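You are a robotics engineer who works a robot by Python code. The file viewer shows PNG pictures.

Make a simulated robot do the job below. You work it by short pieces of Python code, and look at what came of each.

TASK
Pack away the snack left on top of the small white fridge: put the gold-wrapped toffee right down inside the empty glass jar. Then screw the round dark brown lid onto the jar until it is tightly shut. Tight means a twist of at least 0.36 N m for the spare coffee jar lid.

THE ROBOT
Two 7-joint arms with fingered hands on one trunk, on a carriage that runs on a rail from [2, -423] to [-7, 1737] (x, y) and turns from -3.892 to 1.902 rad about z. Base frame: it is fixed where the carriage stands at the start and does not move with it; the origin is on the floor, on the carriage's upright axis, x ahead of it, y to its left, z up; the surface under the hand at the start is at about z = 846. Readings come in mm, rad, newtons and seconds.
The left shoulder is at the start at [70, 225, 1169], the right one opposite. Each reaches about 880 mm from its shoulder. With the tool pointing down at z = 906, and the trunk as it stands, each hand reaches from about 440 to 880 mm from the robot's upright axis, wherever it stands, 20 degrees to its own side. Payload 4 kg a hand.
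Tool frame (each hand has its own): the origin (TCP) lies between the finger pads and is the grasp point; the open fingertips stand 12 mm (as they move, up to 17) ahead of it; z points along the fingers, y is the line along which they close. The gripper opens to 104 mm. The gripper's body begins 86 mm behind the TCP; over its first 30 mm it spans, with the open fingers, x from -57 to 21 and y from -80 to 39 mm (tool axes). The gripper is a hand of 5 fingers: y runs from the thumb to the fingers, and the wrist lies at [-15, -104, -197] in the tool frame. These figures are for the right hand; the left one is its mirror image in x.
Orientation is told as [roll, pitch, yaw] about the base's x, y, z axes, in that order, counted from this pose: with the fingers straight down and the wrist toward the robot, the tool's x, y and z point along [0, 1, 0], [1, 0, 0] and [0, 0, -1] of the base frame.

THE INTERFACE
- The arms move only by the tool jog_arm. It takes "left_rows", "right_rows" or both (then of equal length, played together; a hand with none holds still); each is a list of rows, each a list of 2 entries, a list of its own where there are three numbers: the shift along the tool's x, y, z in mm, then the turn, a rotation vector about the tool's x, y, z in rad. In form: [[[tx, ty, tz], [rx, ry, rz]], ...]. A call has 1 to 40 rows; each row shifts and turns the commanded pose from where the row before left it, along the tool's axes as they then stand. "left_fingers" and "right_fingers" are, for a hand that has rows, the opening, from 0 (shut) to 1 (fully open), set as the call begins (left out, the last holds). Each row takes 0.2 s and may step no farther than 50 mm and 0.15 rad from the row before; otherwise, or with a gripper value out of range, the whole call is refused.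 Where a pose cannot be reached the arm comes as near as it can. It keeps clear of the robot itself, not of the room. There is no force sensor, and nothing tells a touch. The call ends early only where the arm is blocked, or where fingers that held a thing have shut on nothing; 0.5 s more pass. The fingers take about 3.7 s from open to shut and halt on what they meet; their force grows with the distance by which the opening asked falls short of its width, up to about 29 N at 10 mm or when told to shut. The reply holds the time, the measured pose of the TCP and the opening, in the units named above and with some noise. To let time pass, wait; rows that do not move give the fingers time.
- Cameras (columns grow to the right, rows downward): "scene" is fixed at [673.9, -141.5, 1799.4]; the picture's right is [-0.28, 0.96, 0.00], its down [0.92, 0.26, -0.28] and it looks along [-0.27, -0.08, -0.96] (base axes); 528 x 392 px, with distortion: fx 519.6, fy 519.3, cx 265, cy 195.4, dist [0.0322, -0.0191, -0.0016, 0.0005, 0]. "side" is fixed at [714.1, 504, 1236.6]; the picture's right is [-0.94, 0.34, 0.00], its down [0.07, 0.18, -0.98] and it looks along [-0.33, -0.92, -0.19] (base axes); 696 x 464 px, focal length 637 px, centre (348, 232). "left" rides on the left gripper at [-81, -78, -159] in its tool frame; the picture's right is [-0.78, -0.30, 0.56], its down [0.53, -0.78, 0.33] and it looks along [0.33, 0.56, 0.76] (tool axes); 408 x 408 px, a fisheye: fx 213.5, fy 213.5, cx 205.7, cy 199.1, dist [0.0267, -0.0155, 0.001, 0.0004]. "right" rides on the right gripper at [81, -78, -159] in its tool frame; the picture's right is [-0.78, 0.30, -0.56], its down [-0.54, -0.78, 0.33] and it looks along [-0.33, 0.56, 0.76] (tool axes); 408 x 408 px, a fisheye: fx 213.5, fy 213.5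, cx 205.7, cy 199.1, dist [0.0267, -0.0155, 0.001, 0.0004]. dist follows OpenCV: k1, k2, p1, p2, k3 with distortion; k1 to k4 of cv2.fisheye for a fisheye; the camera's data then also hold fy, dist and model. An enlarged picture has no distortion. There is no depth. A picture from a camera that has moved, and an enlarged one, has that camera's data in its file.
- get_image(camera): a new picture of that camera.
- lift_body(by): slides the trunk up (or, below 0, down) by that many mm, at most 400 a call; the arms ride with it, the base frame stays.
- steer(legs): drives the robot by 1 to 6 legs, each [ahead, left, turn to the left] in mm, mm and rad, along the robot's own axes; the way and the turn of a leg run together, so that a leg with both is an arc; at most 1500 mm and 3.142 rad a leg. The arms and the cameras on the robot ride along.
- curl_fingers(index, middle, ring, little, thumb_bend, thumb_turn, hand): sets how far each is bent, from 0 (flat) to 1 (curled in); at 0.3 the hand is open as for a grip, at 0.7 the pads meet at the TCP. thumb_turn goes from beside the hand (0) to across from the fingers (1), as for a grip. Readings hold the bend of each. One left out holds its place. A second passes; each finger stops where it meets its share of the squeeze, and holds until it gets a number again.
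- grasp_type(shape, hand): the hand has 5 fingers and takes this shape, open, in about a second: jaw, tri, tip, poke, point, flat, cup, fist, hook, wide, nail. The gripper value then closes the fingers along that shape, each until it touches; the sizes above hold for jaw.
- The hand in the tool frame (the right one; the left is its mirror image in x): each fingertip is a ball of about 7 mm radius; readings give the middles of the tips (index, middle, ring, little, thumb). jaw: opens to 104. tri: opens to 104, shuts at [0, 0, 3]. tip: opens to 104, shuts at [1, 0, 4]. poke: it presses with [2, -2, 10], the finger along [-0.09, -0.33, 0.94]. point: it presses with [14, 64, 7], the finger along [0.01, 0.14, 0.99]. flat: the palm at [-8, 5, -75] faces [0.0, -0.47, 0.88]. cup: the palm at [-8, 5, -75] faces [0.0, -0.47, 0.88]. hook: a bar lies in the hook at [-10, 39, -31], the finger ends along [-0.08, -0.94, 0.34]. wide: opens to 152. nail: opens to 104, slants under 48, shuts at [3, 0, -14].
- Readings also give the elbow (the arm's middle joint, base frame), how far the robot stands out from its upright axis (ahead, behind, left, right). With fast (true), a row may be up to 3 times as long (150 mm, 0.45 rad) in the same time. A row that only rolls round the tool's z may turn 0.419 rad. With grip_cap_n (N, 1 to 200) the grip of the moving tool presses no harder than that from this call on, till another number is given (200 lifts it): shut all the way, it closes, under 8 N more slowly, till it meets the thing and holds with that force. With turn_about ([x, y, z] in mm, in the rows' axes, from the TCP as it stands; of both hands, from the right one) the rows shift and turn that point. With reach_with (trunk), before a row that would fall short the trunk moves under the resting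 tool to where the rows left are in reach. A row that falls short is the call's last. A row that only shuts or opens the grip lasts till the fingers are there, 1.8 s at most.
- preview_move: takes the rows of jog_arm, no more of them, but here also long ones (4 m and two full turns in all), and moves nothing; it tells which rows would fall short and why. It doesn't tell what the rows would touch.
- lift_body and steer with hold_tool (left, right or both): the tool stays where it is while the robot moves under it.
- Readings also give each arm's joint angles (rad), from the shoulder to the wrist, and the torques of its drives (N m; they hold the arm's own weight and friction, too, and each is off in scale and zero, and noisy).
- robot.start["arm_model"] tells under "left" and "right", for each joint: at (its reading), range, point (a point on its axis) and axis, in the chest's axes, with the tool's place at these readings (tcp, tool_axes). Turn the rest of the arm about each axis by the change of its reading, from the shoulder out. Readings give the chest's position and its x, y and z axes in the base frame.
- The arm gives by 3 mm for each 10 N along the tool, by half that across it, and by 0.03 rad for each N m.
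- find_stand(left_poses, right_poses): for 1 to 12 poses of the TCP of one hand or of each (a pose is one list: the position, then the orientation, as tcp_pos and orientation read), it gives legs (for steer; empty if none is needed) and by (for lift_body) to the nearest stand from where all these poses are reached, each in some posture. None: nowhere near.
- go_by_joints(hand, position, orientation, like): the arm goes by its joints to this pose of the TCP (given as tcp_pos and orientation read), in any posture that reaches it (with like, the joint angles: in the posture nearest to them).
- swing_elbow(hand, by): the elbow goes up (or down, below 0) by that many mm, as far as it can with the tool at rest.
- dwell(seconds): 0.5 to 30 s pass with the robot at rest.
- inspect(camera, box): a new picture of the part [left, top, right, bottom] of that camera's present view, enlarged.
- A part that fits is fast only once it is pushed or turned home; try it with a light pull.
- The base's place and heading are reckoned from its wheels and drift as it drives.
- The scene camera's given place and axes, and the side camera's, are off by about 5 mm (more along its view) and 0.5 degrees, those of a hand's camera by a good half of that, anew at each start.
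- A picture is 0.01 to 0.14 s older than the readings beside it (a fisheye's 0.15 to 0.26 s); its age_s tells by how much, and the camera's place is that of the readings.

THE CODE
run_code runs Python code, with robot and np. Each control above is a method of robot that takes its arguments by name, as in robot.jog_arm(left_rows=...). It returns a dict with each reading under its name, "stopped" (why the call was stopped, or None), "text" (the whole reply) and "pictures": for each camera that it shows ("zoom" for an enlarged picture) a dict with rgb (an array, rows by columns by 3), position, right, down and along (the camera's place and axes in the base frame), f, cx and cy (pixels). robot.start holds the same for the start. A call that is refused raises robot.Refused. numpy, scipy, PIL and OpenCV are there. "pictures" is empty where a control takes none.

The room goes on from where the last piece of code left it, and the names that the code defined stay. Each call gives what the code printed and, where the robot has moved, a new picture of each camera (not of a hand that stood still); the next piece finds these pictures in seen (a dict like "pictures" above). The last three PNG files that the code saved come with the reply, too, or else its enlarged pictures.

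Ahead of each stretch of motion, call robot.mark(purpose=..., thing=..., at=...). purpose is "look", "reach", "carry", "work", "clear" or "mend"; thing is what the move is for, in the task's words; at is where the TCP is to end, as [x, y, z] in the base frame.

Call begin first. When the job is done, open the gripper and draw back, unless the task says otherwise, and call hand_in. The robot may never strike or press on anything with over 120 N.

Request:
begin()

```text
The code runs in /workdir/runs/start0.
t: 0.0
left_tcp_pos: [625.8, -2.8, 1243.7]
left_orientation: [0.0, -0.002, 0.001]
left_finger_gap: 103.6
left_shape: jaw
left_bend: [0.3, 0.3, 0.3, 0.3, 0.3, 0.97]
left_fingertips: [[-6.0, 58.0, 3.0], [11.2, 59.4, 4.0], [28.2, 60.4, 0.5], [43.1, 57.1, -19.2], [-0.3, -59.4, 2.4]]
left_joint angles: [1.714, 0.047, -0.853, 1.201, 0.805, -1.927, 0.819]
left_joint torques: [20.29, 0.58, 4.46, 0.74, -0.6, 0.61, 0.0]
left_elbow: [405.3, 225.3, 1232.0]
right_tcp_pos: [379.0, -397.7, 1208.8]
right_orientation: [0.002, -0.001, -0.001]
right_finger_gap: 103.7
right_shape: jaw
right_bend: [0.3, 0.3, 0.3, 0.3, 0.3, 0.97]
right_fingertips: [[5.5, 58.5, 2.6], [-10.9, 59.6, 4.0], [-27.8, 58.6, -0.3], [-42.6, 57.0, -19.3], [0.1, -58.8, 1.2]]
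right_joint angles: [0.18, 1.623, 0.654, 2.091, -1.435, 1.709, -2.585]
right_joint torques: [5.52, 12.16, 4.83, -2.46, -0.59, -0.76, 0.02]
right_elbow: [82.9, -565.2, 1204.1]
trunk travel left (down, up): [-664.0, 276.0]
robot x, y, heading: [-1.2, 1.7, 0.0]
stands out: [701.0, 228.0, 1957.0, 644.0]
chest position: [0.2, 0.1, 1168.8]
chest axes: [[1.0, 0.0, 0.0], [0.0, 1.0, 0.0], [0.0, 0.0, 1.0]]
at 0 s; pictures: scene, right, left, side
```

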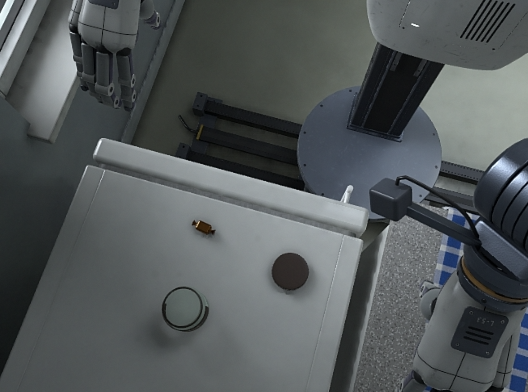

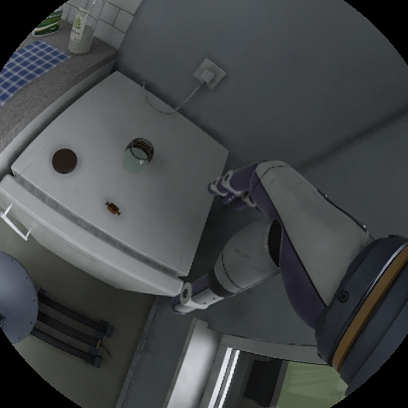

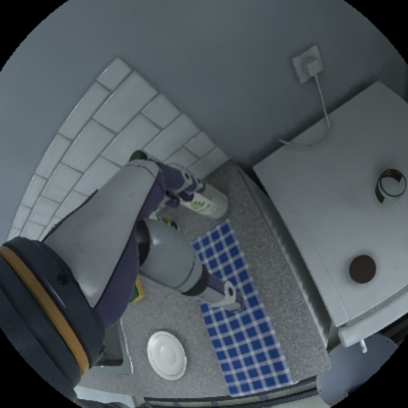

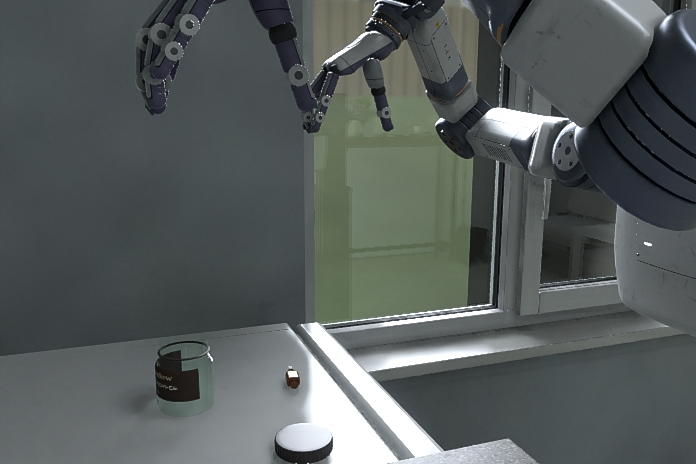

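```python
import json
print(robot.start.keys())
print(robot.start['arm_model'])
for k,v in robot.start['pictures'].items():
    print(k,{a:b for a,b in v.items() if a!='rgb'})
from PIL import Image
Z={}
def insp(name,cam,box):
    r=robot.inspect(camera=cam,box=box)
    p=r['pictures']['zoom']
    Z[name]=p
    Image.fromarray(p['rgb']).save(name+'.png')
    print(name,p['rgb'].shape,{a:b for a,b in p.items() if a!='rgb'})
    return p
insp('sc_all','scene',[140,200,330,350])
insp('sd_jar','side',[130,325,240,430])
insp('sd_lid','side',[255,355,365,464])
```

```text
dict_keys(['stopped', 'text', 't', 'left_tcp_pos', 'left_orientation', 'left_finger_gap', 'left_shape', 'left_bend', 'left_fingertips', 'left_joint angles', 'left_joint torques', 'left_elbow', 'right_tcp_pos', 'right_orientation', 'right_finger_gap', 'right_shape', 'right_bend', 'right_fingertips', 'right_joint angles', 'right_joint torques', 'right_elbow', 'trunk travel left (down, up)', 'robot x, y, heading', 'stands out', 'chest position', 'chest axes', 'pictures', 'arm_model'])
{'left': {'at': [1.71374, 0.0473, -0.85312, 1.20148, 0.80407, -1.92632, 0.81926], 'range': [[-1.15192, 2.96706], [-0.40143, 2.56563], [-2.56563, 2.56563], [0.03491, 2.51327], [-2.86234, 2.86234], [-2.00713, 2.00713], [-3.00197, 3.00197]], 'point': [[70.0, 155.0, 0.0], [70.0, 225.0, 0.0], [170.8, 229.8, 14.5], [405.0, 226.0, 61.5], [454.8, 162.2, 127.4], [520.6, 13.2, 271.7], [553.6, 13.2, 227.7]], 'axis': [[0.0, -1.0, 0.0], [-0.1425, 0.0, 0.9898], [-0.9887, -0.0473, -0.1424], [0.1382, -0.6569, -0.7412], [-0.3023, 0.6847, -0.6632], [-0.5834, -0.6831, -0.4393], [-0.6015, -0.0002, 0.7989]], 'slides': [False, False, False, False, False, False, False], 'tcp': [624.9, -1.7, 74.4], 'tool_axes': [[-0.0005, 1.0, -0.0002], [1.0, 0.0005, -0.0004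], [-0.0004, -0.0002, -1.0]]}, 'right': {'at': [0.17925, 1.62351, 0.65467, 2.09073, -1.43518, 1.70938, -2.58448], 'range': [[-1.15192, 2.96706], [-0.40143, 2.56563], [-2.56563, 2.56563], [0.03491, 2.51327], [-2.86234, 2.86234], [-2.00713, 2.00713], [-3.00197, 3.00197]], 'point': [[70.0, -155.0, 0.0], [70.0, -225.0, 0.0], [69.0, -326.9, 5.3], [80.2, -563.9, 32.4], [147.0, -527.3, 103.7], [274.9, -413.2, 237.8], [308.0, -413.2, 193.9]], 'axis': [[0.0, -1.0, 0.0], [-0.984, 0.0, -0.1783], [-0.0094, -0.9986, 0.0518], [-0.7404, 0.0417, 0.6709], [0.588, 0.524, 0.6162], [-0.4229, 0.8486, -0.3179], [0.6017, 0.0007, -0.7987]], 'slides': [False, False, False, False, False, False, False], 'tcp': [379.3, -398.1, 40.6], 'tool_axes': [[-0.0008, 1.0, 0.0002], [1.0, 0.0008, -0.0001], [-0.0001, 0.0002, -1.0]]}}
scene {'position': array([ 673.9, -141.5, 1799.4]), 'right': array([-0.276 ,  0.9612,  0.    ]), 'down': array([ 0.9218,  0.2647, -0.2832]), 'along': array([-0.2722, -0.0782, -0.9591]), 'f': 519.6, 'cx': 265.0, 'cy': 195.4, 'fy': 519.3, 'dist': array([ 0.0322, -0.0191, -0.0016,  0.0005,  0.    ]), 'model': 'radial', 'age_s': 0.051}
right {'position': array([ 300.2, -317.5, 1370. ]), 'right': array([ 0.2974, -0.7759,  0.5563]), 'down': array([-0.7757, -0.5361, -0.3329]), 'along': array([ 0.5565, -0.3326, -0.7614]), 'f': 213.5, 'cx': 205.7, 'cy': 199.1, 'fy': 213.5, 'dist': array([ 0.0267, -0.0155,  0.001 ,  0.0004]), 'model': 'fisheye', 'age_s': 0.169}
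left {'position': array([ 546.4,  -82.5, 1403.4]), 'right': array([-0.2956, -0.7771, -0.5557]), 'down': array([-0.7766,  0.5342, -0.334 ]), 'along': array([ 0.5563,  0.3328, -0.7614]), 'f': 213.5, 'cx': 205.7, 'cy': 199.1, 'fy': 213.5, 'dist': array([ 0.0267, -0.0155,  0.001 ,  0.0004]), 'model': 'fisheye', 'age_s': 0.17}
side {'position': array([ 714.1,  504. , 1236.6]), 'right': array([-0.9406,  0.3395,  0.    ]), 'down': array([ 0.0656,  0.1818, -0.9811]), 'along': array([-0.3331, -0.9229, -0.1933]), 'f': 637.4, 'cx': 348.0, 'cy': 232.0, 'age_s': 0.059}
sc_all (393, 528, 3) {'position': array([ 673.9, -141.5, 1799.4]), 'right': array([-0.276 ,  0.9612,  0.    ]), 'down': array([ 0.9218,  0.2647, -0.2832]), 'along': array([-0.2722, -0.0782, -0.9591]), 'f': 1361.2, 'cx': 342.4, 'cy': -12.2, 'age_s': 0.051}
sd_jar (464, 696, 3) {'position': array([ 714.1,  504. , 1236.6]), 'right': array([-0.9406,  0.3395,  0.    ]), 'down': array([ 0.0656,  0.1818, -0.9811]), 'along': array([-0.3331, -0.9229, -0.1933]), 'f': 2816.8, 'cx': 1068.3, 'cy': -411.0, 'age_s': 0.059}
sd_lid (464, 696, 3) {'position': array([ 714.1,  504. , 1236.6]), 'right': array([-0.9406,  0.3395,  0.    ]), 'down': array([ 0.0656,  0.1818, -0.9811]), 'along': array([-0.3331, -0.9229, -0.1933]), 'f': 2713.4, 'cx': 509.8, 'cy': -523.6, 'age_s': 0.059}
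at 0 s; pictures: sc_all.png, sd_jar.png, sd_lid.png
```

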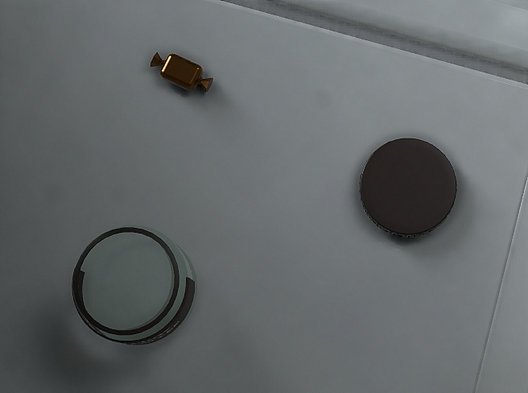

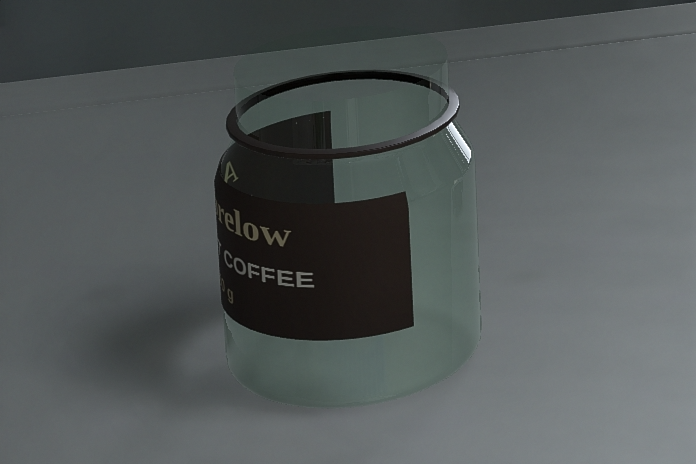

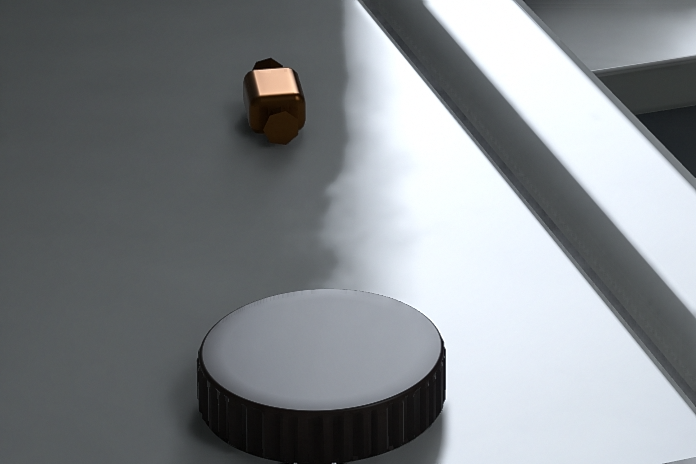

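```python
import cv2
def enh(name,lo=None,hi=None,sc=1.5):
    a=Z[name]['rgb'].astype(float)
    if lo is None: lo=np.percentile(a,1)
    if hi is None: hi=np.percentile(a,99)
    a=np.clip((a-lo)/(hi-lo),0,1)*255
    a=cv2.resize(a.astype(np.uint8),None,fx=sc,fy=sc,interpolation=cv2.INTER_CUBIC)
    Image.fromarray(a).save(name+'.png')
insp('sc_jar','scene',[150,275,222,343]);enh('sc_jar',sc=2)
insp('sd_jar2','side',[145,328,225,420]);enh('sd_jar2',20,110,sc=2)
insp('sc_tof','scene',[170,200,240,255]);enh('sc_tof',sc=2)
```

```text
sc_jar (393, 528, 3) {'position': array([ 673.9, -141.5, 1799.4]), 'right': array([-0.276 ,  0.9612,  0.    ]), 'down': array([ 0.9218,  0.2647, -0.2832]), 'along': array([-0.2722, -0.0782, -0.9591]), 'f': 3003.4, 'cx': 720.0, 'cy': -460.0, 'age_s': 0.051}
sd_jar2 (464, 696, 3) {'position': array([ 714.1,  504. , 1236.6]), 'right': array([-0.9406,  0.3395,  0.    ]), 'down': array([ 0.0656,  0.1818, -0.9811]), 'along': array([-0.3331, -0.9229, -0.1933]), 'f': 3214.8, 'cx': 1170.1, 'cy': -484.2, 'age_s': 0.059}
sc_tof (393, 528, 3) {'position': array([ 673.9, -141.5, 1799.4]), 'right': array([-0.276 ,  0.9612,  0.    ]), 'down': array([ 0.9218,  0.2647, -0.2832]), 'along': array([-0.2722, -0.0782, -0.9591]), 'f': 3706.9, 'cx': 691.8, 'cy': -32.9, 'age_s': 0.051}
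at 0 s; pictures: sc_jar.png, sd_jar2.png, sc_tof.png
```

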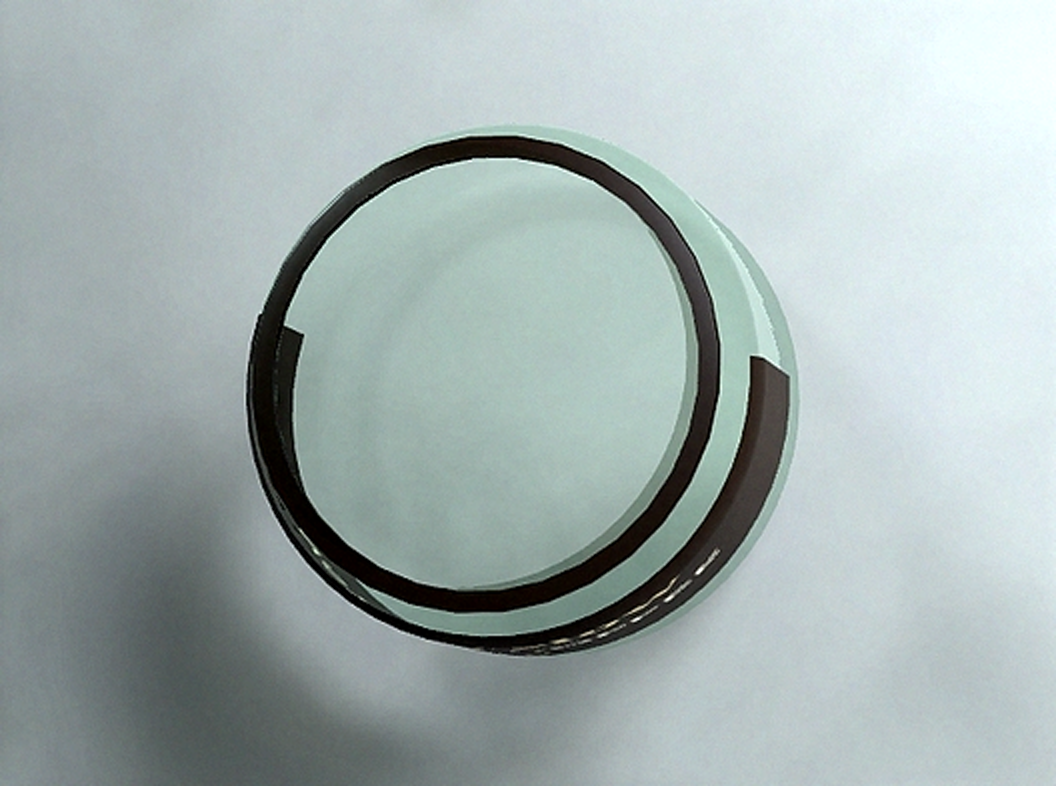

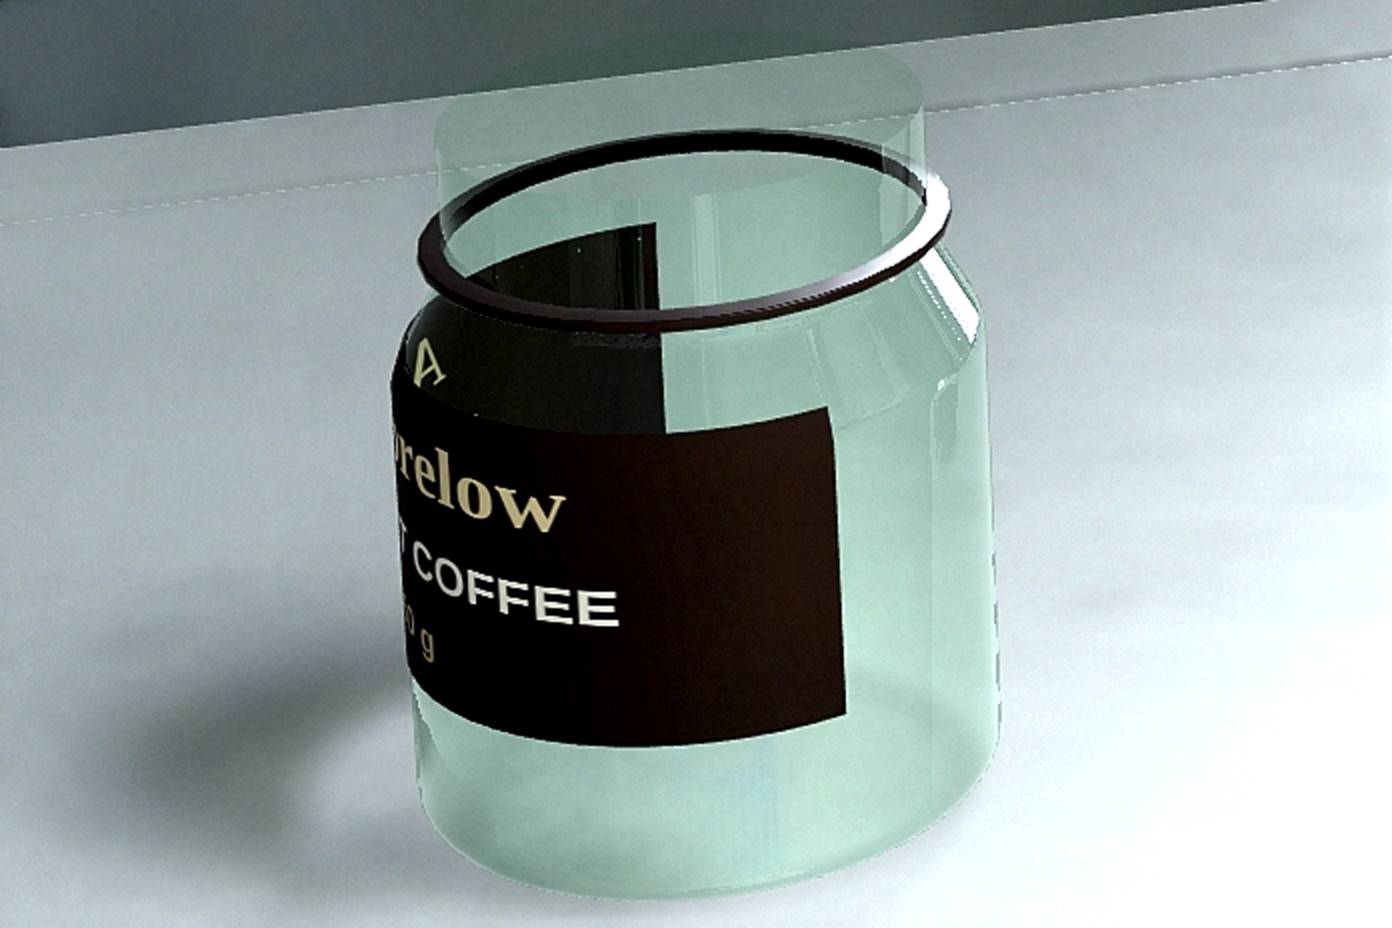

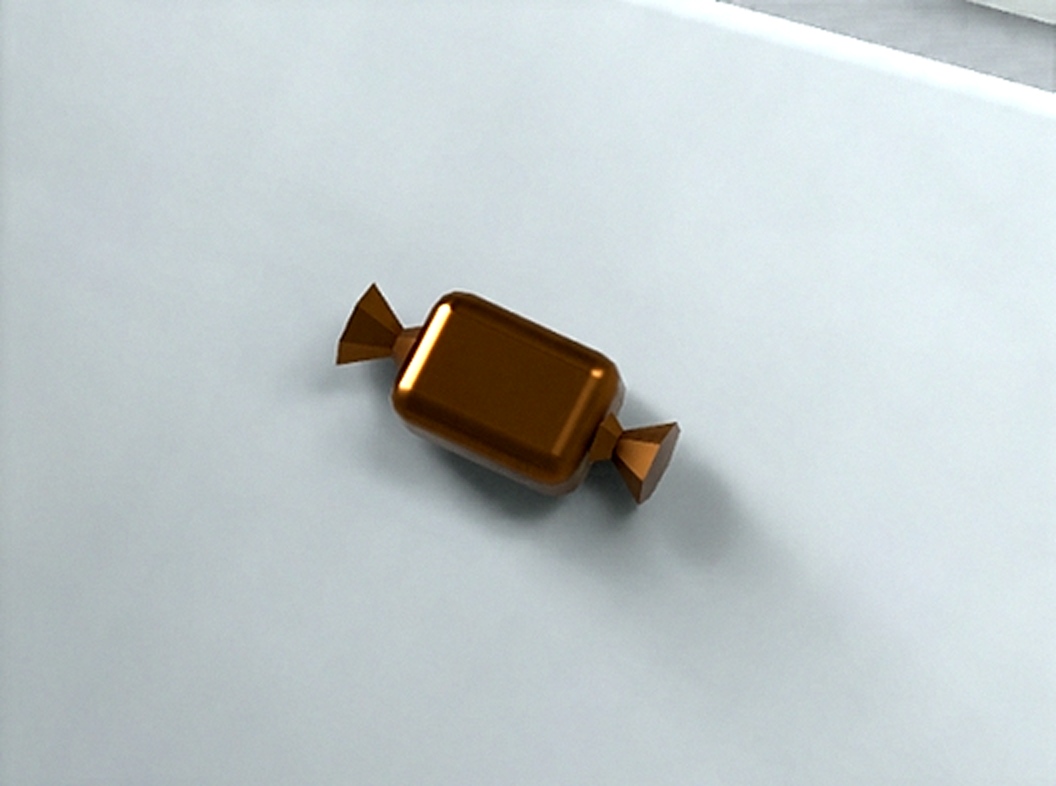

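```python
insp('r_all','right',[40,120,165,230]);enh('r_all',sc=2.5)
insp('l_all','left',[320,160,408,295]);enh('l_all',sc=2.5)
insp('sc_lid','scene',[255,240,325,305]);enh('sc_lid',sc=2)
```

```text
r_all (408, 408, 3) {'position': array([ 300.2, -317.5, 1370. ]), 'right': array([ 0.2974, -0.7759,  0.5563]), 'down': array([-0.7757, -0.5361, -0.3329]), 'along': array([ 0.5565, -0.3326, -0.7614]), 'f': 489.0, 'cx': 502.3, 'cy': 279.2, 'age_s': 0.169}
l_all (408, 408, 3) {'position': array([ 546.4,  -82.5, 1403.4]), 'right': array([-0.2956, -0.7771, -0.5557]), 'down': array([-0.7766,  0.5342, -0.334 ]), 'along': array([ 0.5563,  0.3328, -0.7614]), 'f': 412.5, 'cx': -232.6, 'cy': 109.9, 'age_s': 0.17}
sc_lid (393, 528, 3) {'position': array([ 673.9, -141.5, 1799.4]), 'right': array([-0.276 ,  0.9612,  0.    ]), 'down': array([ 0.9218,  0.2647, -0.2832]), 'along': array([-0.2722, -0.0782, -0.9591]), 'f': 3141.3, 'cx': 112.8, 'cy': -270.1, 'age_s': 0.051}
at 0 s; pictures: r_all.png, l_all.png, sc_lid.png
```

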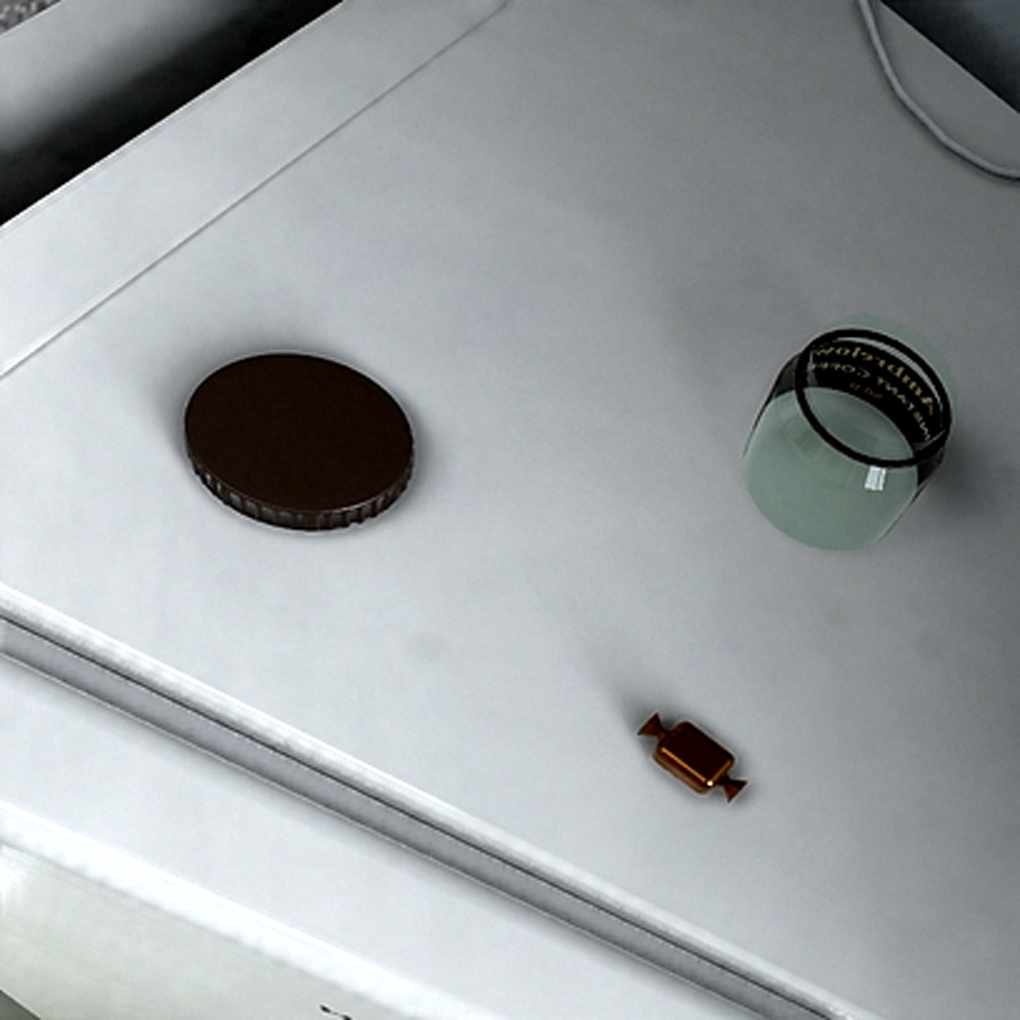

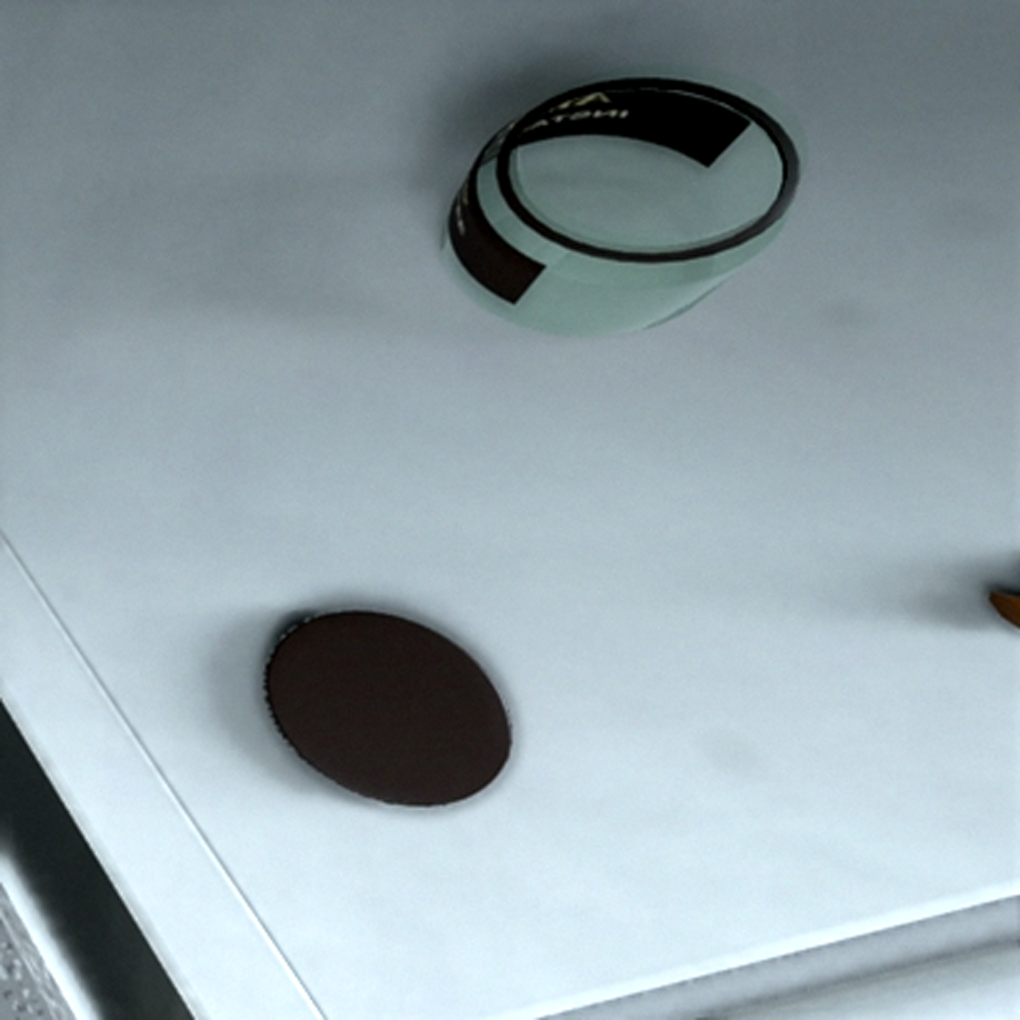

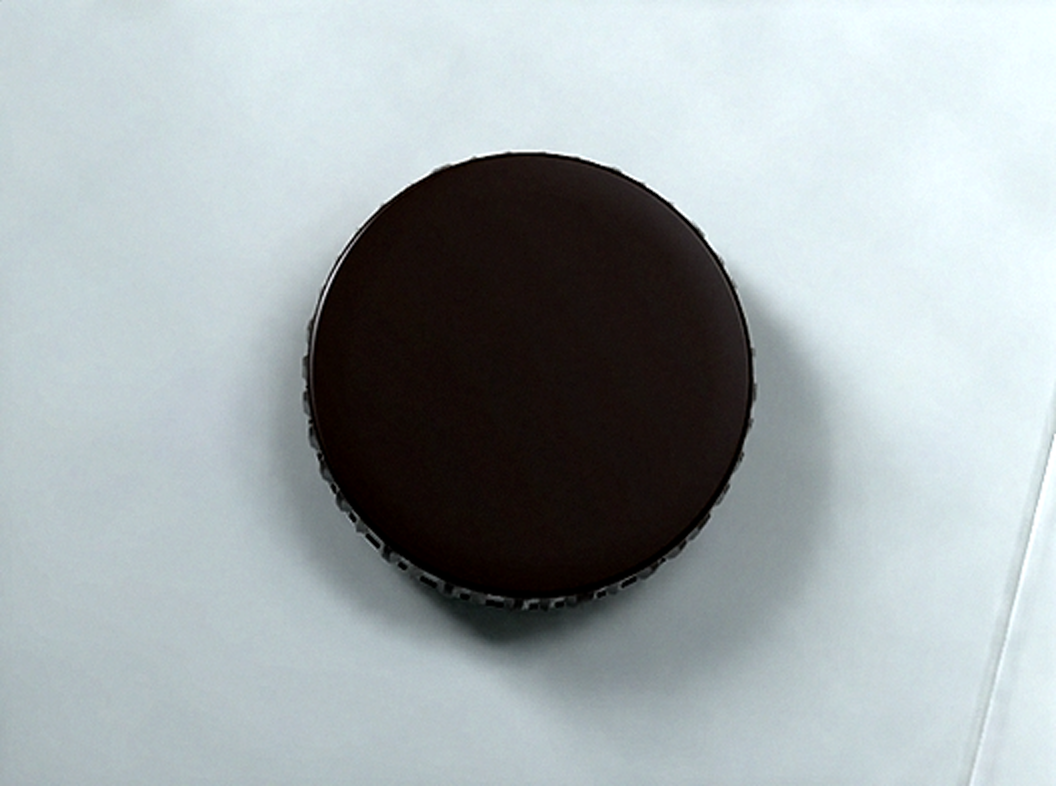

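```python
from scipy.optimize import least_squares
from scipy.spatial.transform import Rotation as Rot
def ray(p,u,v,sc=1):
    u=(u+.5)/sc-.5; v=(v+.5)/sc-.5
    d=p['along']+p['right']*(u-p['cx'])/p['f']+p['down']*(v-p['cy'])/p['f']
    return np.array(p['position']),d/np.linalg.norm(d)
def proj(p,X,sc=1):
    X=np.atleast_2d(X)-p['position']
    z=X@p['along']
    uv=np.stack([X@p['right']/z*p['f']+p['cx'],X@p['down']/z*p['f']+p['cy']],1)
    return (uv+.5)*sc-.5
def tri(rs):
    A=np.zeros((3,3));b=np.zeros(3)
    for o,d in rs:
        M=np.eye(3)-np.outer(d,d);A+=M;b+=M@o
    x=np.linalg.solve(A,b)
    return x.round(1),[((np.eye(3)-np.outer(d,d))@(o-x)).round(1) for o,d in rs]
def onz(r,z):
    o,d=r; return o+d*(z-o[2])/d[2]
rl=[ray(Z['sc_lid'],530,374,2),ray(Z['sd_lid'],321,349),ray(Z['r_all'],299,433,2.5),ray(Z['l_all'],391,708,2.5)]
rj=[ray(Z['sc_jar'],487,373,2),ray(Z['sd_jar2'],684,230,2),ray(Z['r_all'],874,397,2.5),ray(Z['l_all'],648,170,2.5)]
rt=[ray(Z['sc_tof'],504,383,2),ray(Z['sd_lid'],275,82),ray(Z['r_all'],699,752,2.5)]
for n,r in (('lid',rl),('jar',rj),('tof',rt)):
    print(n,*tri(r))
    if len(r)==4: print('  hands',*tri(r[2:]))
    print('  fixed',*tri(r[:2]))
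for z in (840,846,850):
  print(z,[onz(ray(Z['sd_jar2'],u,v,2),z).round(1) for u,v in [(424,808),(998,745),(640,899)]])
```

```text
lid [ 529.3 -142.2  863.4] [array([ 2.8,  7.1, -0.4]), array([ 4.7, -2.3,  1.7]), array([-6.5,  1.9, -2.2]), array([-1.1, -6.7,  0.9])]
  hands [ 524.8 -145.2  865.2] [array([-3.5,  3.5, -0.3]), array([ 3.5, -3.5,  0.3])]
  fixed [ 534.8 -135.5  870.3] [array([-1.6,  0.3,  0.2]), array([ 1.6, -0.3, -0.2])]
jar [ 645.8 -296.6  926.9] [array([ 2.3,  6.2, -1.1]), array([ 3.8, -0.7,  1.1]), array([-3.5,  1.3, -2.6]), array([-2.7, -6.8,  2.6])]
  hands [ 639.6 -298.4  932.8] [array([-2.5,  2.7, -1.8]), array([ 2.5, -2.7,  1.8])]
  fixed [ 649.3 -289.6  931. ] [array([-1. ,  0.1,  0. ]), array([ 1. , -0.1, -0. ])]
tof [ 496.5 -315.9  862. ] [array([ 0.8,  4.9, -1. ]), array([ 3.8, -2.3,  2.8]), array([-4.7, -2.7, -1.7])]
  fixed [ 500.6 -309.9  868.7] [array([-1.8,  0.3,  0.3]), array([ 1.8, -0.3, -0.3])]
840 [array([ 684.6, -327.9,  840. ]), array([ 610.1, -320.6,  840. ]), array([ 660. , -292.2,  840. ])]
846 [array([ 685. , -315.3,  846. ]), array([ 611.7, -308.1,  846. ]), array([ 660.8, -280.1,  846. ])]
850 [array([ 685.3, -306.9,  850. ]), array([ 612.7, -299.8,  850. ]), array([ 661.3, -272.1,  850. ])]
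at 0 s; pictures: none, as the robot has not moved
```

```python
S=robot.start['pictures']
def rayraw(p,u,v):
    K=np.array([[p['f'],0,p['cx']],[0,p.get('fy',p['f']),p['cy']],[0,0,1.]])
    pt=np.array([[[u,v]]],float)
    if p.get('model')=='fisheye': q=cv2.fisheye.undistortPoints(pt,K,np.array(p['dist']))[0,0]
    elif 'dist' in p: q=cv2.undistortPoints(pt,K,np.array(p['dist']))[0,0]
    else: q=[(u-p['cx'])/p['f'],(v-p['cy'])/p['f']]
    d=p['along']+q[0]*p['right']+q[1]*p['down']
    return np.array(p['position']),d/np.linalg.norm(d)
for uv in [(118,70),(229,151),(186,279),(178,296)]: print('fridge',onz(rayraw(S['right'],*uv),846).round())
for uv in [(88,166),(362,239),(97,140),(368,210)]: print('fridge sc',onz(rayraw(S['scene'],*uv),846).round())
for uv in [(163,298),(125,405)]: print('floor line',onz(rayraw(S['right'],*uv),0).round())
for uv in [(185,0),(131,143)]: print('floor line sc',onz(rayraw(S['scene'],*uv),0).round())
print('socket',tri([rayraw(S['right'],209,73),rayraw(S['left'],308,63)]))
for k in ('scene','right','left'):
    a=S[k]['rgb'].astype(float); a=(np.clip(a/200,0,1)**0.7*255).astype(np.uint8)
    Image.fromarray(cv2.resize(a,None,fx=2.5,fy=2.5,interpolation=cv2.INTER_CUBIC)).save(k+'_big.png')
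```

```text
fridge [944. -24. 846.]
fridge [ 946. -566.  846.]
fridge [ 424. -577.  846.]
fridge [ 372. -572.  846.]
fridge sc [ 441. -566.  846.]
fridge sc [435. -22. 846.]
fridge sc [ 385. -568.  846.]
fridge sc [377. -24. 846.]
floor line [ 432. -884.    0.]
floor line [-388. -905.    0.]
floor line sc [-538. -826.   -0.]
floor line sc [ 106. -822.    0.]
socket (array([ 960.5, -315. , 1052.4]), [array([-3.1,  3.6, -6.2]), array([ 3.1, -3.6,  6.2])])
at 0 s; pictures: scene_big.png, right_big.png, left_big.png
```

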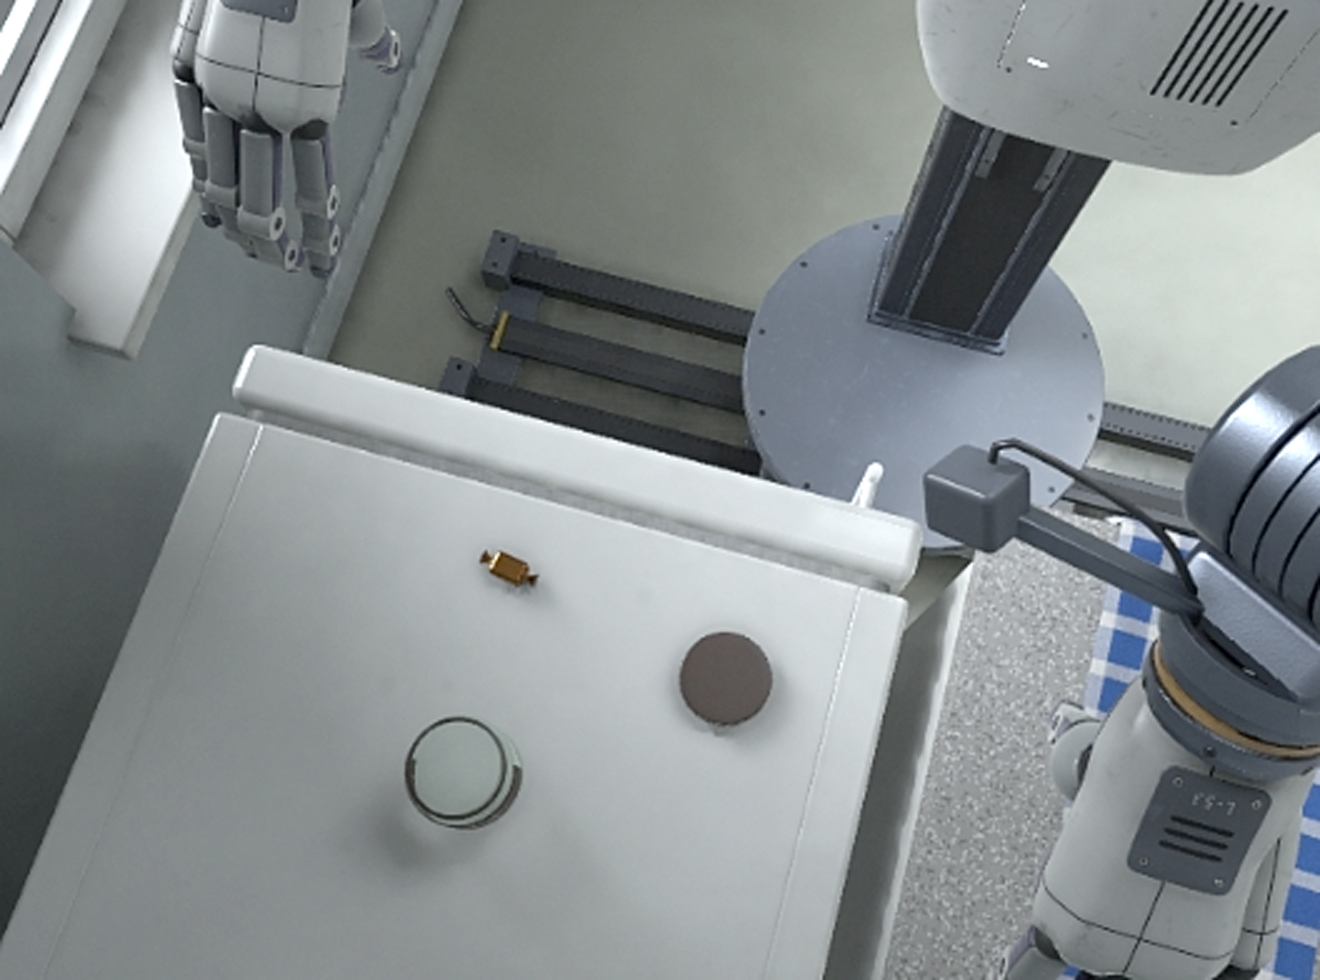

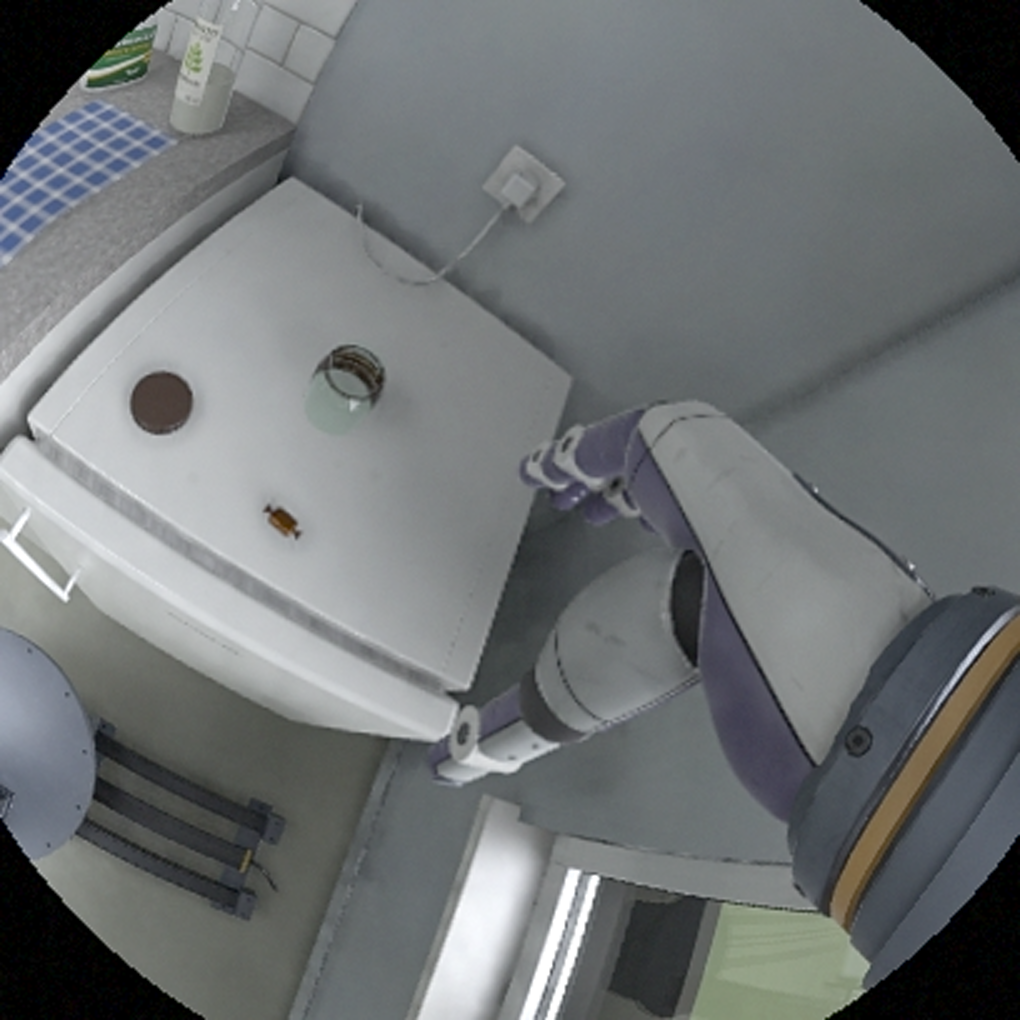

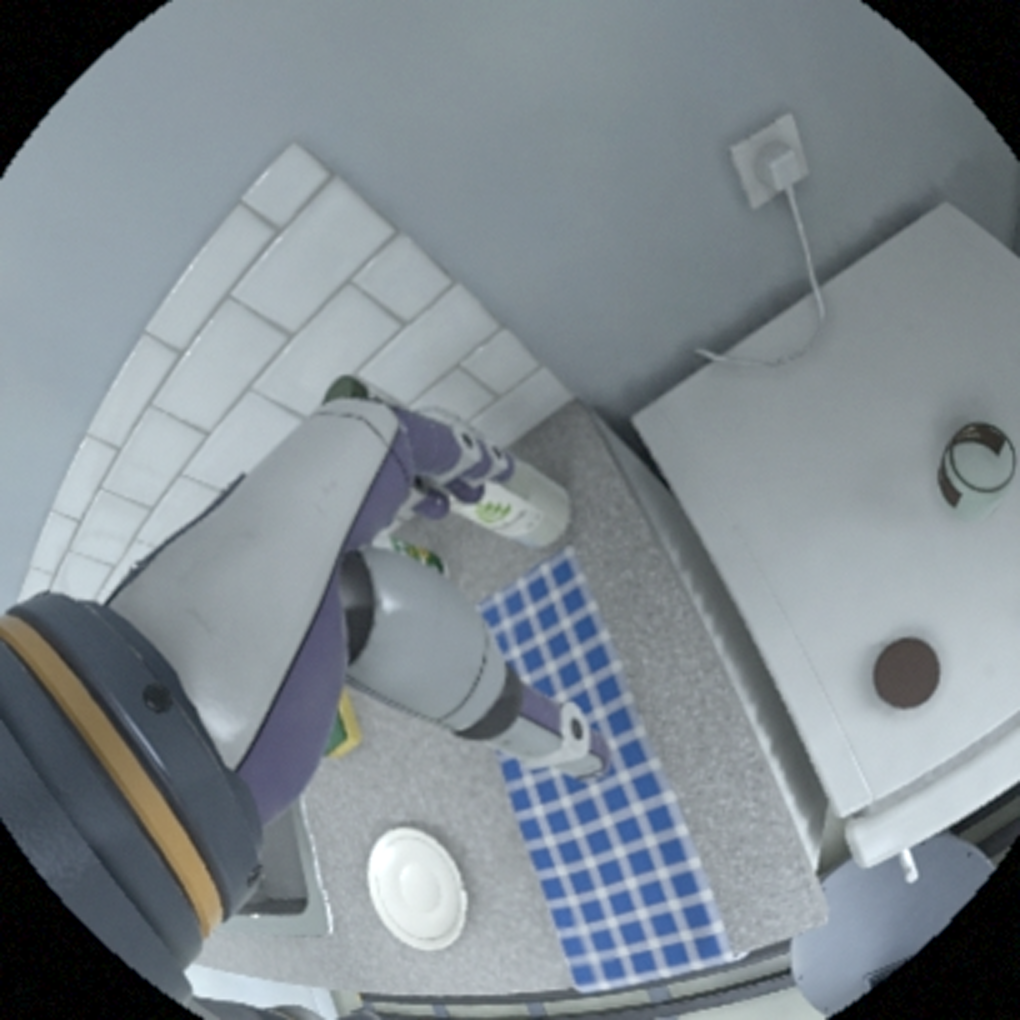

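```python
AM=robot.start['arm_model']
R0=np.array([[0,1,0],[1,0,0],[0,0,-1.]]).T
def ori2R(o): return Rot.from_euler('xyz',o).as_matrix()@R0
def R2ori(R): return Rot.from_matrix(R@R0.T).as_euler('xyz')
def rod(a,t):
    a=np.array(a)/np.linalg.norm(a);K=np.array([[0,-a[2],a[1]],[a[2],0,-a[0]],[-a[1],a[0],0]])
    return np.eye(3)+np.sin(t)*K+(1-np.cos(t))*K@K
def fk(h,q):
    m=AM[h];R=np.eye(3);t=np.zeros(3);P=[];A=[]
    for i in range(7):
        p=np.array(m['point'][i]);a=np.array(m['axis'][i])
        P.append(R@p+t);A.append(R@a)
        Ri=rod(a,q[i]-m['at'][i]); t=R@(p-Ri@p)+t; R=R@Ri
    return R@np.array(m['tcp'])+t,R@np.array(m['tool_axes']).T,np.array(P),np.array(A)
def jac(h,q):
    p,R,P,A=fk(h,q)
    return np.vstack([np.cross(A,p-P).T,A.T])
def ik(h,p,R,q0,n=60):
    q=np.array(q0,float);rg=np.array(AM[h]['range']);mid=rg.mean(1);half=(rg[:,1]-rg[:,0])/2
    for i in range(n):
        pp,RR,P,A=fk(h,q)
        e=np.r_[(p-pp)/300,Rot.from_matrix(R@RR.T).as_rotvec()]
        J=np.vstack([np.cross(A,pp-P).T/300,A.T])
        Ji=J.T@np.linalg.inv(J@J.T+1e-3*np.eye(6))
        g=-((q-mid)/half)**9*(0.2 if i<n-10 else 0)
        dq=Ji@e+(np.eye(7)-Ji@J)@g
        q=np.clip(q+dq*min(1,0.3/max(1e-9,abs(dq).max())),rg[:,0]+.03,rg[:,1]-.03)
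    return q,np.linalg.norm(e)
def tochest(p,R,by,hd,cz):
    Rz=rod([0,0,1],hd); return Rz.T@(np.array(p)-[0,by,cz]),Rz.T@R
def fromchest(p,by,hd,cz): return rod([0,0,1],hd)@p+[0,by,cz]
JAR=np.array([643,-297.])
def sweep(h,by,hd,cz,y0,show=False):
    q0=AM[h]['at']
    p,R=tochest([*JAR,942],ori2R([0,0,y0]),by,hd,cz)
    q0,e=ik(h,p,R,q0,100)
    if e>2e-3: return None
    out=[]
    for s in (1,-1):
        q=q0;y=y0
        while abs(y-y0)<3.5:
            p,R=tochest([*JAR,942],ori2R([0,0,y+s*.15]),by,hd,cz)
            q2,e=ik(h,p,R,q,20)
            if e>3e-3: break
            q=q2;y+=s*.15
            if show: print(round(y,2),q.round(2),fromchest(fk(h,q)[2][3],by,hd,cz).round())
        out.append(round(y,2))
    return out
for h in('left','right'):
  for by,hd in [(0,0),(0,-.4),(-200,0),(-200,-.25),(-300,0),(-300,-.25)]:
    for cz in (1169,1300):
        print(h,by,hd,cz,sweep(h,by,hd,cz,-0.6 if h=='left' else 0.2))
```

```text
left 0 0 1169 None
left 0 0 1300 None
left 0 -0.4 1169 [0.6, -1.8]
left 0 -0.4 1300 [0.3, -1.65]
left -200 0 1169 [0.9, -1.8]
left -200 0 1300 [0.75, -1.65]
left -200 -0.25 1169 [1.65, -2.4]
left -200 -0.25 1300 [1.5, -2.25]
left -300 0 1169 [1.65, -2.1]
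left -300 0 1300 [1.35, -1.95]
left -300 -0.25 1169 [2.25, -2.85]
left -300 -0.25 1300 [2.25, -2.7]
right 0 0 1169 [0.35, -0.7]
right 0 0 1300 None
right 0 -0.4 1169 None
right 0 -0.4 1300 None
right -200 0 1169 None
right -200 0 1300 None
right -200 -0.25 1169 None
right -200 -0.25 1300 None
right -300 0 1169 None
right -300 0 1300 None
right -300 -0.25 1169 None
right -300 -0.25 1300 None
at 0 s; pictures: none, as the robot has not moved
```

```python
np.set_printoptions(suppress=True,linewidth=160)
def sweep2(h,by,hd,cz,y0,q0,show=False):
    p,R=tochest([*JAR,942],ori2R([0,0,y0]),by,hd,cz)
    q0,e=ik(h,p,R,q0,100)
    if e>2e-3: return None
    out=[]
    for s in (1,-1):
        q=q0;y=y0
        while abs(y-y0)<3.5:
            p,R=tochest([*JAR,942],ori2R([0,0,y+s*.15]),by,hd,cz)
            q2,e=ik(h,p,R,q,20)
            if e>3e-3: break
            q=q2;y+=s*.15
            if show: print(round(y,2),q.round(2),fromchest(fk(h,q)[2][3],by,hd,cz).round())
        out.append(round(y,2))
    return out
qf=[1.0,0.5,0.3,1.3,0.3,-1.2,0]
for cz in (1070,1120,1169,1230): print(cz,sweep2('right',0,0,cz,0,qf))
sweep2('right',0,0,1169,0,qf,True)
def sideR(h,az,tilt):
    z=np.array([np.cos(az)*np.cos(tilt),np.sin(az)*np.cos(tilt),-np.sin(tilt)])
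    up=np.array([np.cos(az)*np.sin(tilt),np.sin(az)*np.sin(tilt),np.cos(tilt)])
    x=up if h=='right' else -up
    return np.stack([x,np.cross(z,x),z],1)
for az in (-0.7,-1.0,-1.2,-1.4,-1.6):
    R=sideR('left',az,.26)
    p,Rc=tochest([*JAR,898],R,0,0,1169)
    q,e=ik('left',p,Rc,AM['left']['at'],100)
    P=fk('left',q)[2]
    print(az,q.round(2),round(e,4),fromchest(P[3],0,0,1169).round(),fromchest(P[5],0,0,1169).round())
print('counter corner',tri([rayraw(S['scene'],391,222),rayraw(S['left'],328,351)]))
print('counter corner',tri([rayraw(S['side'],508,438),rayraw(S['left'],331,368)]))
```

```text
1070 [1.95, -2.1]
1120 [2.1, -2.25]
1169 [2.1, -1.05]
1230 [1.95, -2.55]
0.15 [ 0.76  0.6  -0.33  1.62  0.69 -1.52  0.18] [ 279. -411.  975.]
0.3 [ 0.78  0.63 -0.35  1.58  0.82 -1.47  0.03] [ 278. -421.  984.]
0.45 [ 0.8   0.66 -0.37  1.53  0.95 -1.45 -0.12] [ 279. -428.  993.]
0.6 [ 0.84  0.68 -0.4   1.47  1.07 -1.44 -0.29] [ 283. -432. 1002.]
0.75 [ 0.88  0.69 -0.44  1.4   1.18 -1.44 -0.46] [ 288. -434. 1012.]
0.9 [ 0.93  0.69 -0.48  1.32  1.28 -1.47 -0.63] [ 295. -434. 1022.]
1.05 [ 0.98  0.69 -0.53  1.24  1.37 -1.51 -0.8 ] [ 304. -432. 1033.]
1.2 [ 1.04  0.68 -0.6   1.14  1.46 -1.55 -0.96] [ 314. -429. 1046.]
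1.35 [ 1.11  0.66 -0.68  1.04  1.54 -1.6  -1.13] [ 325. -424. 1061.]
1.5 [ 1.19  0.64 -0.77  0.93  1.62 -1.65 -1.3 ] [ 336. -416. 1077.]
1.65 [ 1.27  0.61 -0.89  0.81  1.69 -1.71 -1.47] [ 349. -406. 1095.]
1.8 [ 1.35  0.56 -1.02  0.68  1.77 -1.77 -1.65] [ 362. -391. 1113.]
1.95 [ 1.42  0.49 -1.16  0.53  1.83 -1.84 -1.85] [ 376. -370. 1130.]
2.1 [ 1.48  0.39 -1.3   0.33  1.87 -1.92 -2.08] [ 391. -336. 1145.]
-0.15 [ 0.76  0.55 -0.36  1.67  0.48 -1.61  0.48] [ 285. -398.  970.]
-0.3 [ 0.78  0.56 -0.42  1.67  0.41 -1.66  0.64] [ 290. -397.  974.]
-0.45 [ 0.82  0.55 -0.48  1.66  0.35 -1.72  0.8 ] [ 296. -396.  980.]
-0.6 [ 0.86  0.55 -0.55  1.64  0.31 -1.78  0.96] [ 304. -394.  989.]
-0.75 [ 0.91  0.55 -0.62  1.61  0.3  -1.85  1.12] [ 313. -392.  999.]
-0.9 [ 0.97  0.55 -0.72  1.56  0.31 -1.91  1.29] [ 323. -392. 1014.]
-1.05 [ 1.05  0.56 -0.84  1.51  0.38 -1.96  1.48] [ 334. -393. 1034.]
-0.7 [ 0.83 -0.37 -1.25  0.72 -0.74 -1.12  2.97] 0.4127 [303.  84. 964.] [ 469. -182.  896.]
-1.0 [ 0.72 -0.37 -1.06  0.92 -0.77 -0.74  2.71] 0.0181 [283.  85. 943.] [ 452. -187.  932.]
-1.2 [ 0.71 -0.31 -0.98  0.97 -0.59 -0.5   2.46] 0.0 [287. 106. 935.] [ 475. -154.  934.]
-1.4 [ 0.78 -0.24 -1.    0.94 -0.17 -0.3   2.13] 0.0 [308. 128. 946.] [ 507. -123.  934.]
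-1.6 [ 0.94 -0.18 -1.2   0.82  0.91 -0.11  1.3 ] 0.0 [342. 145. 981.] [ 544. -100.  934.]
counter corner (array([ 608.9, -110.4, 1600.4]), [array([ 5.1,  3.4, -0.9]), array([-5.1, -3.4,  0.9])])
counter corner (array([360.6,   2.6, 908.2]), [array([ 0.6, -0.2, -0.3]), array([-0.6,  0.2,  0.3])])
at 0 s; pictures: none, as the robot has not moved
```

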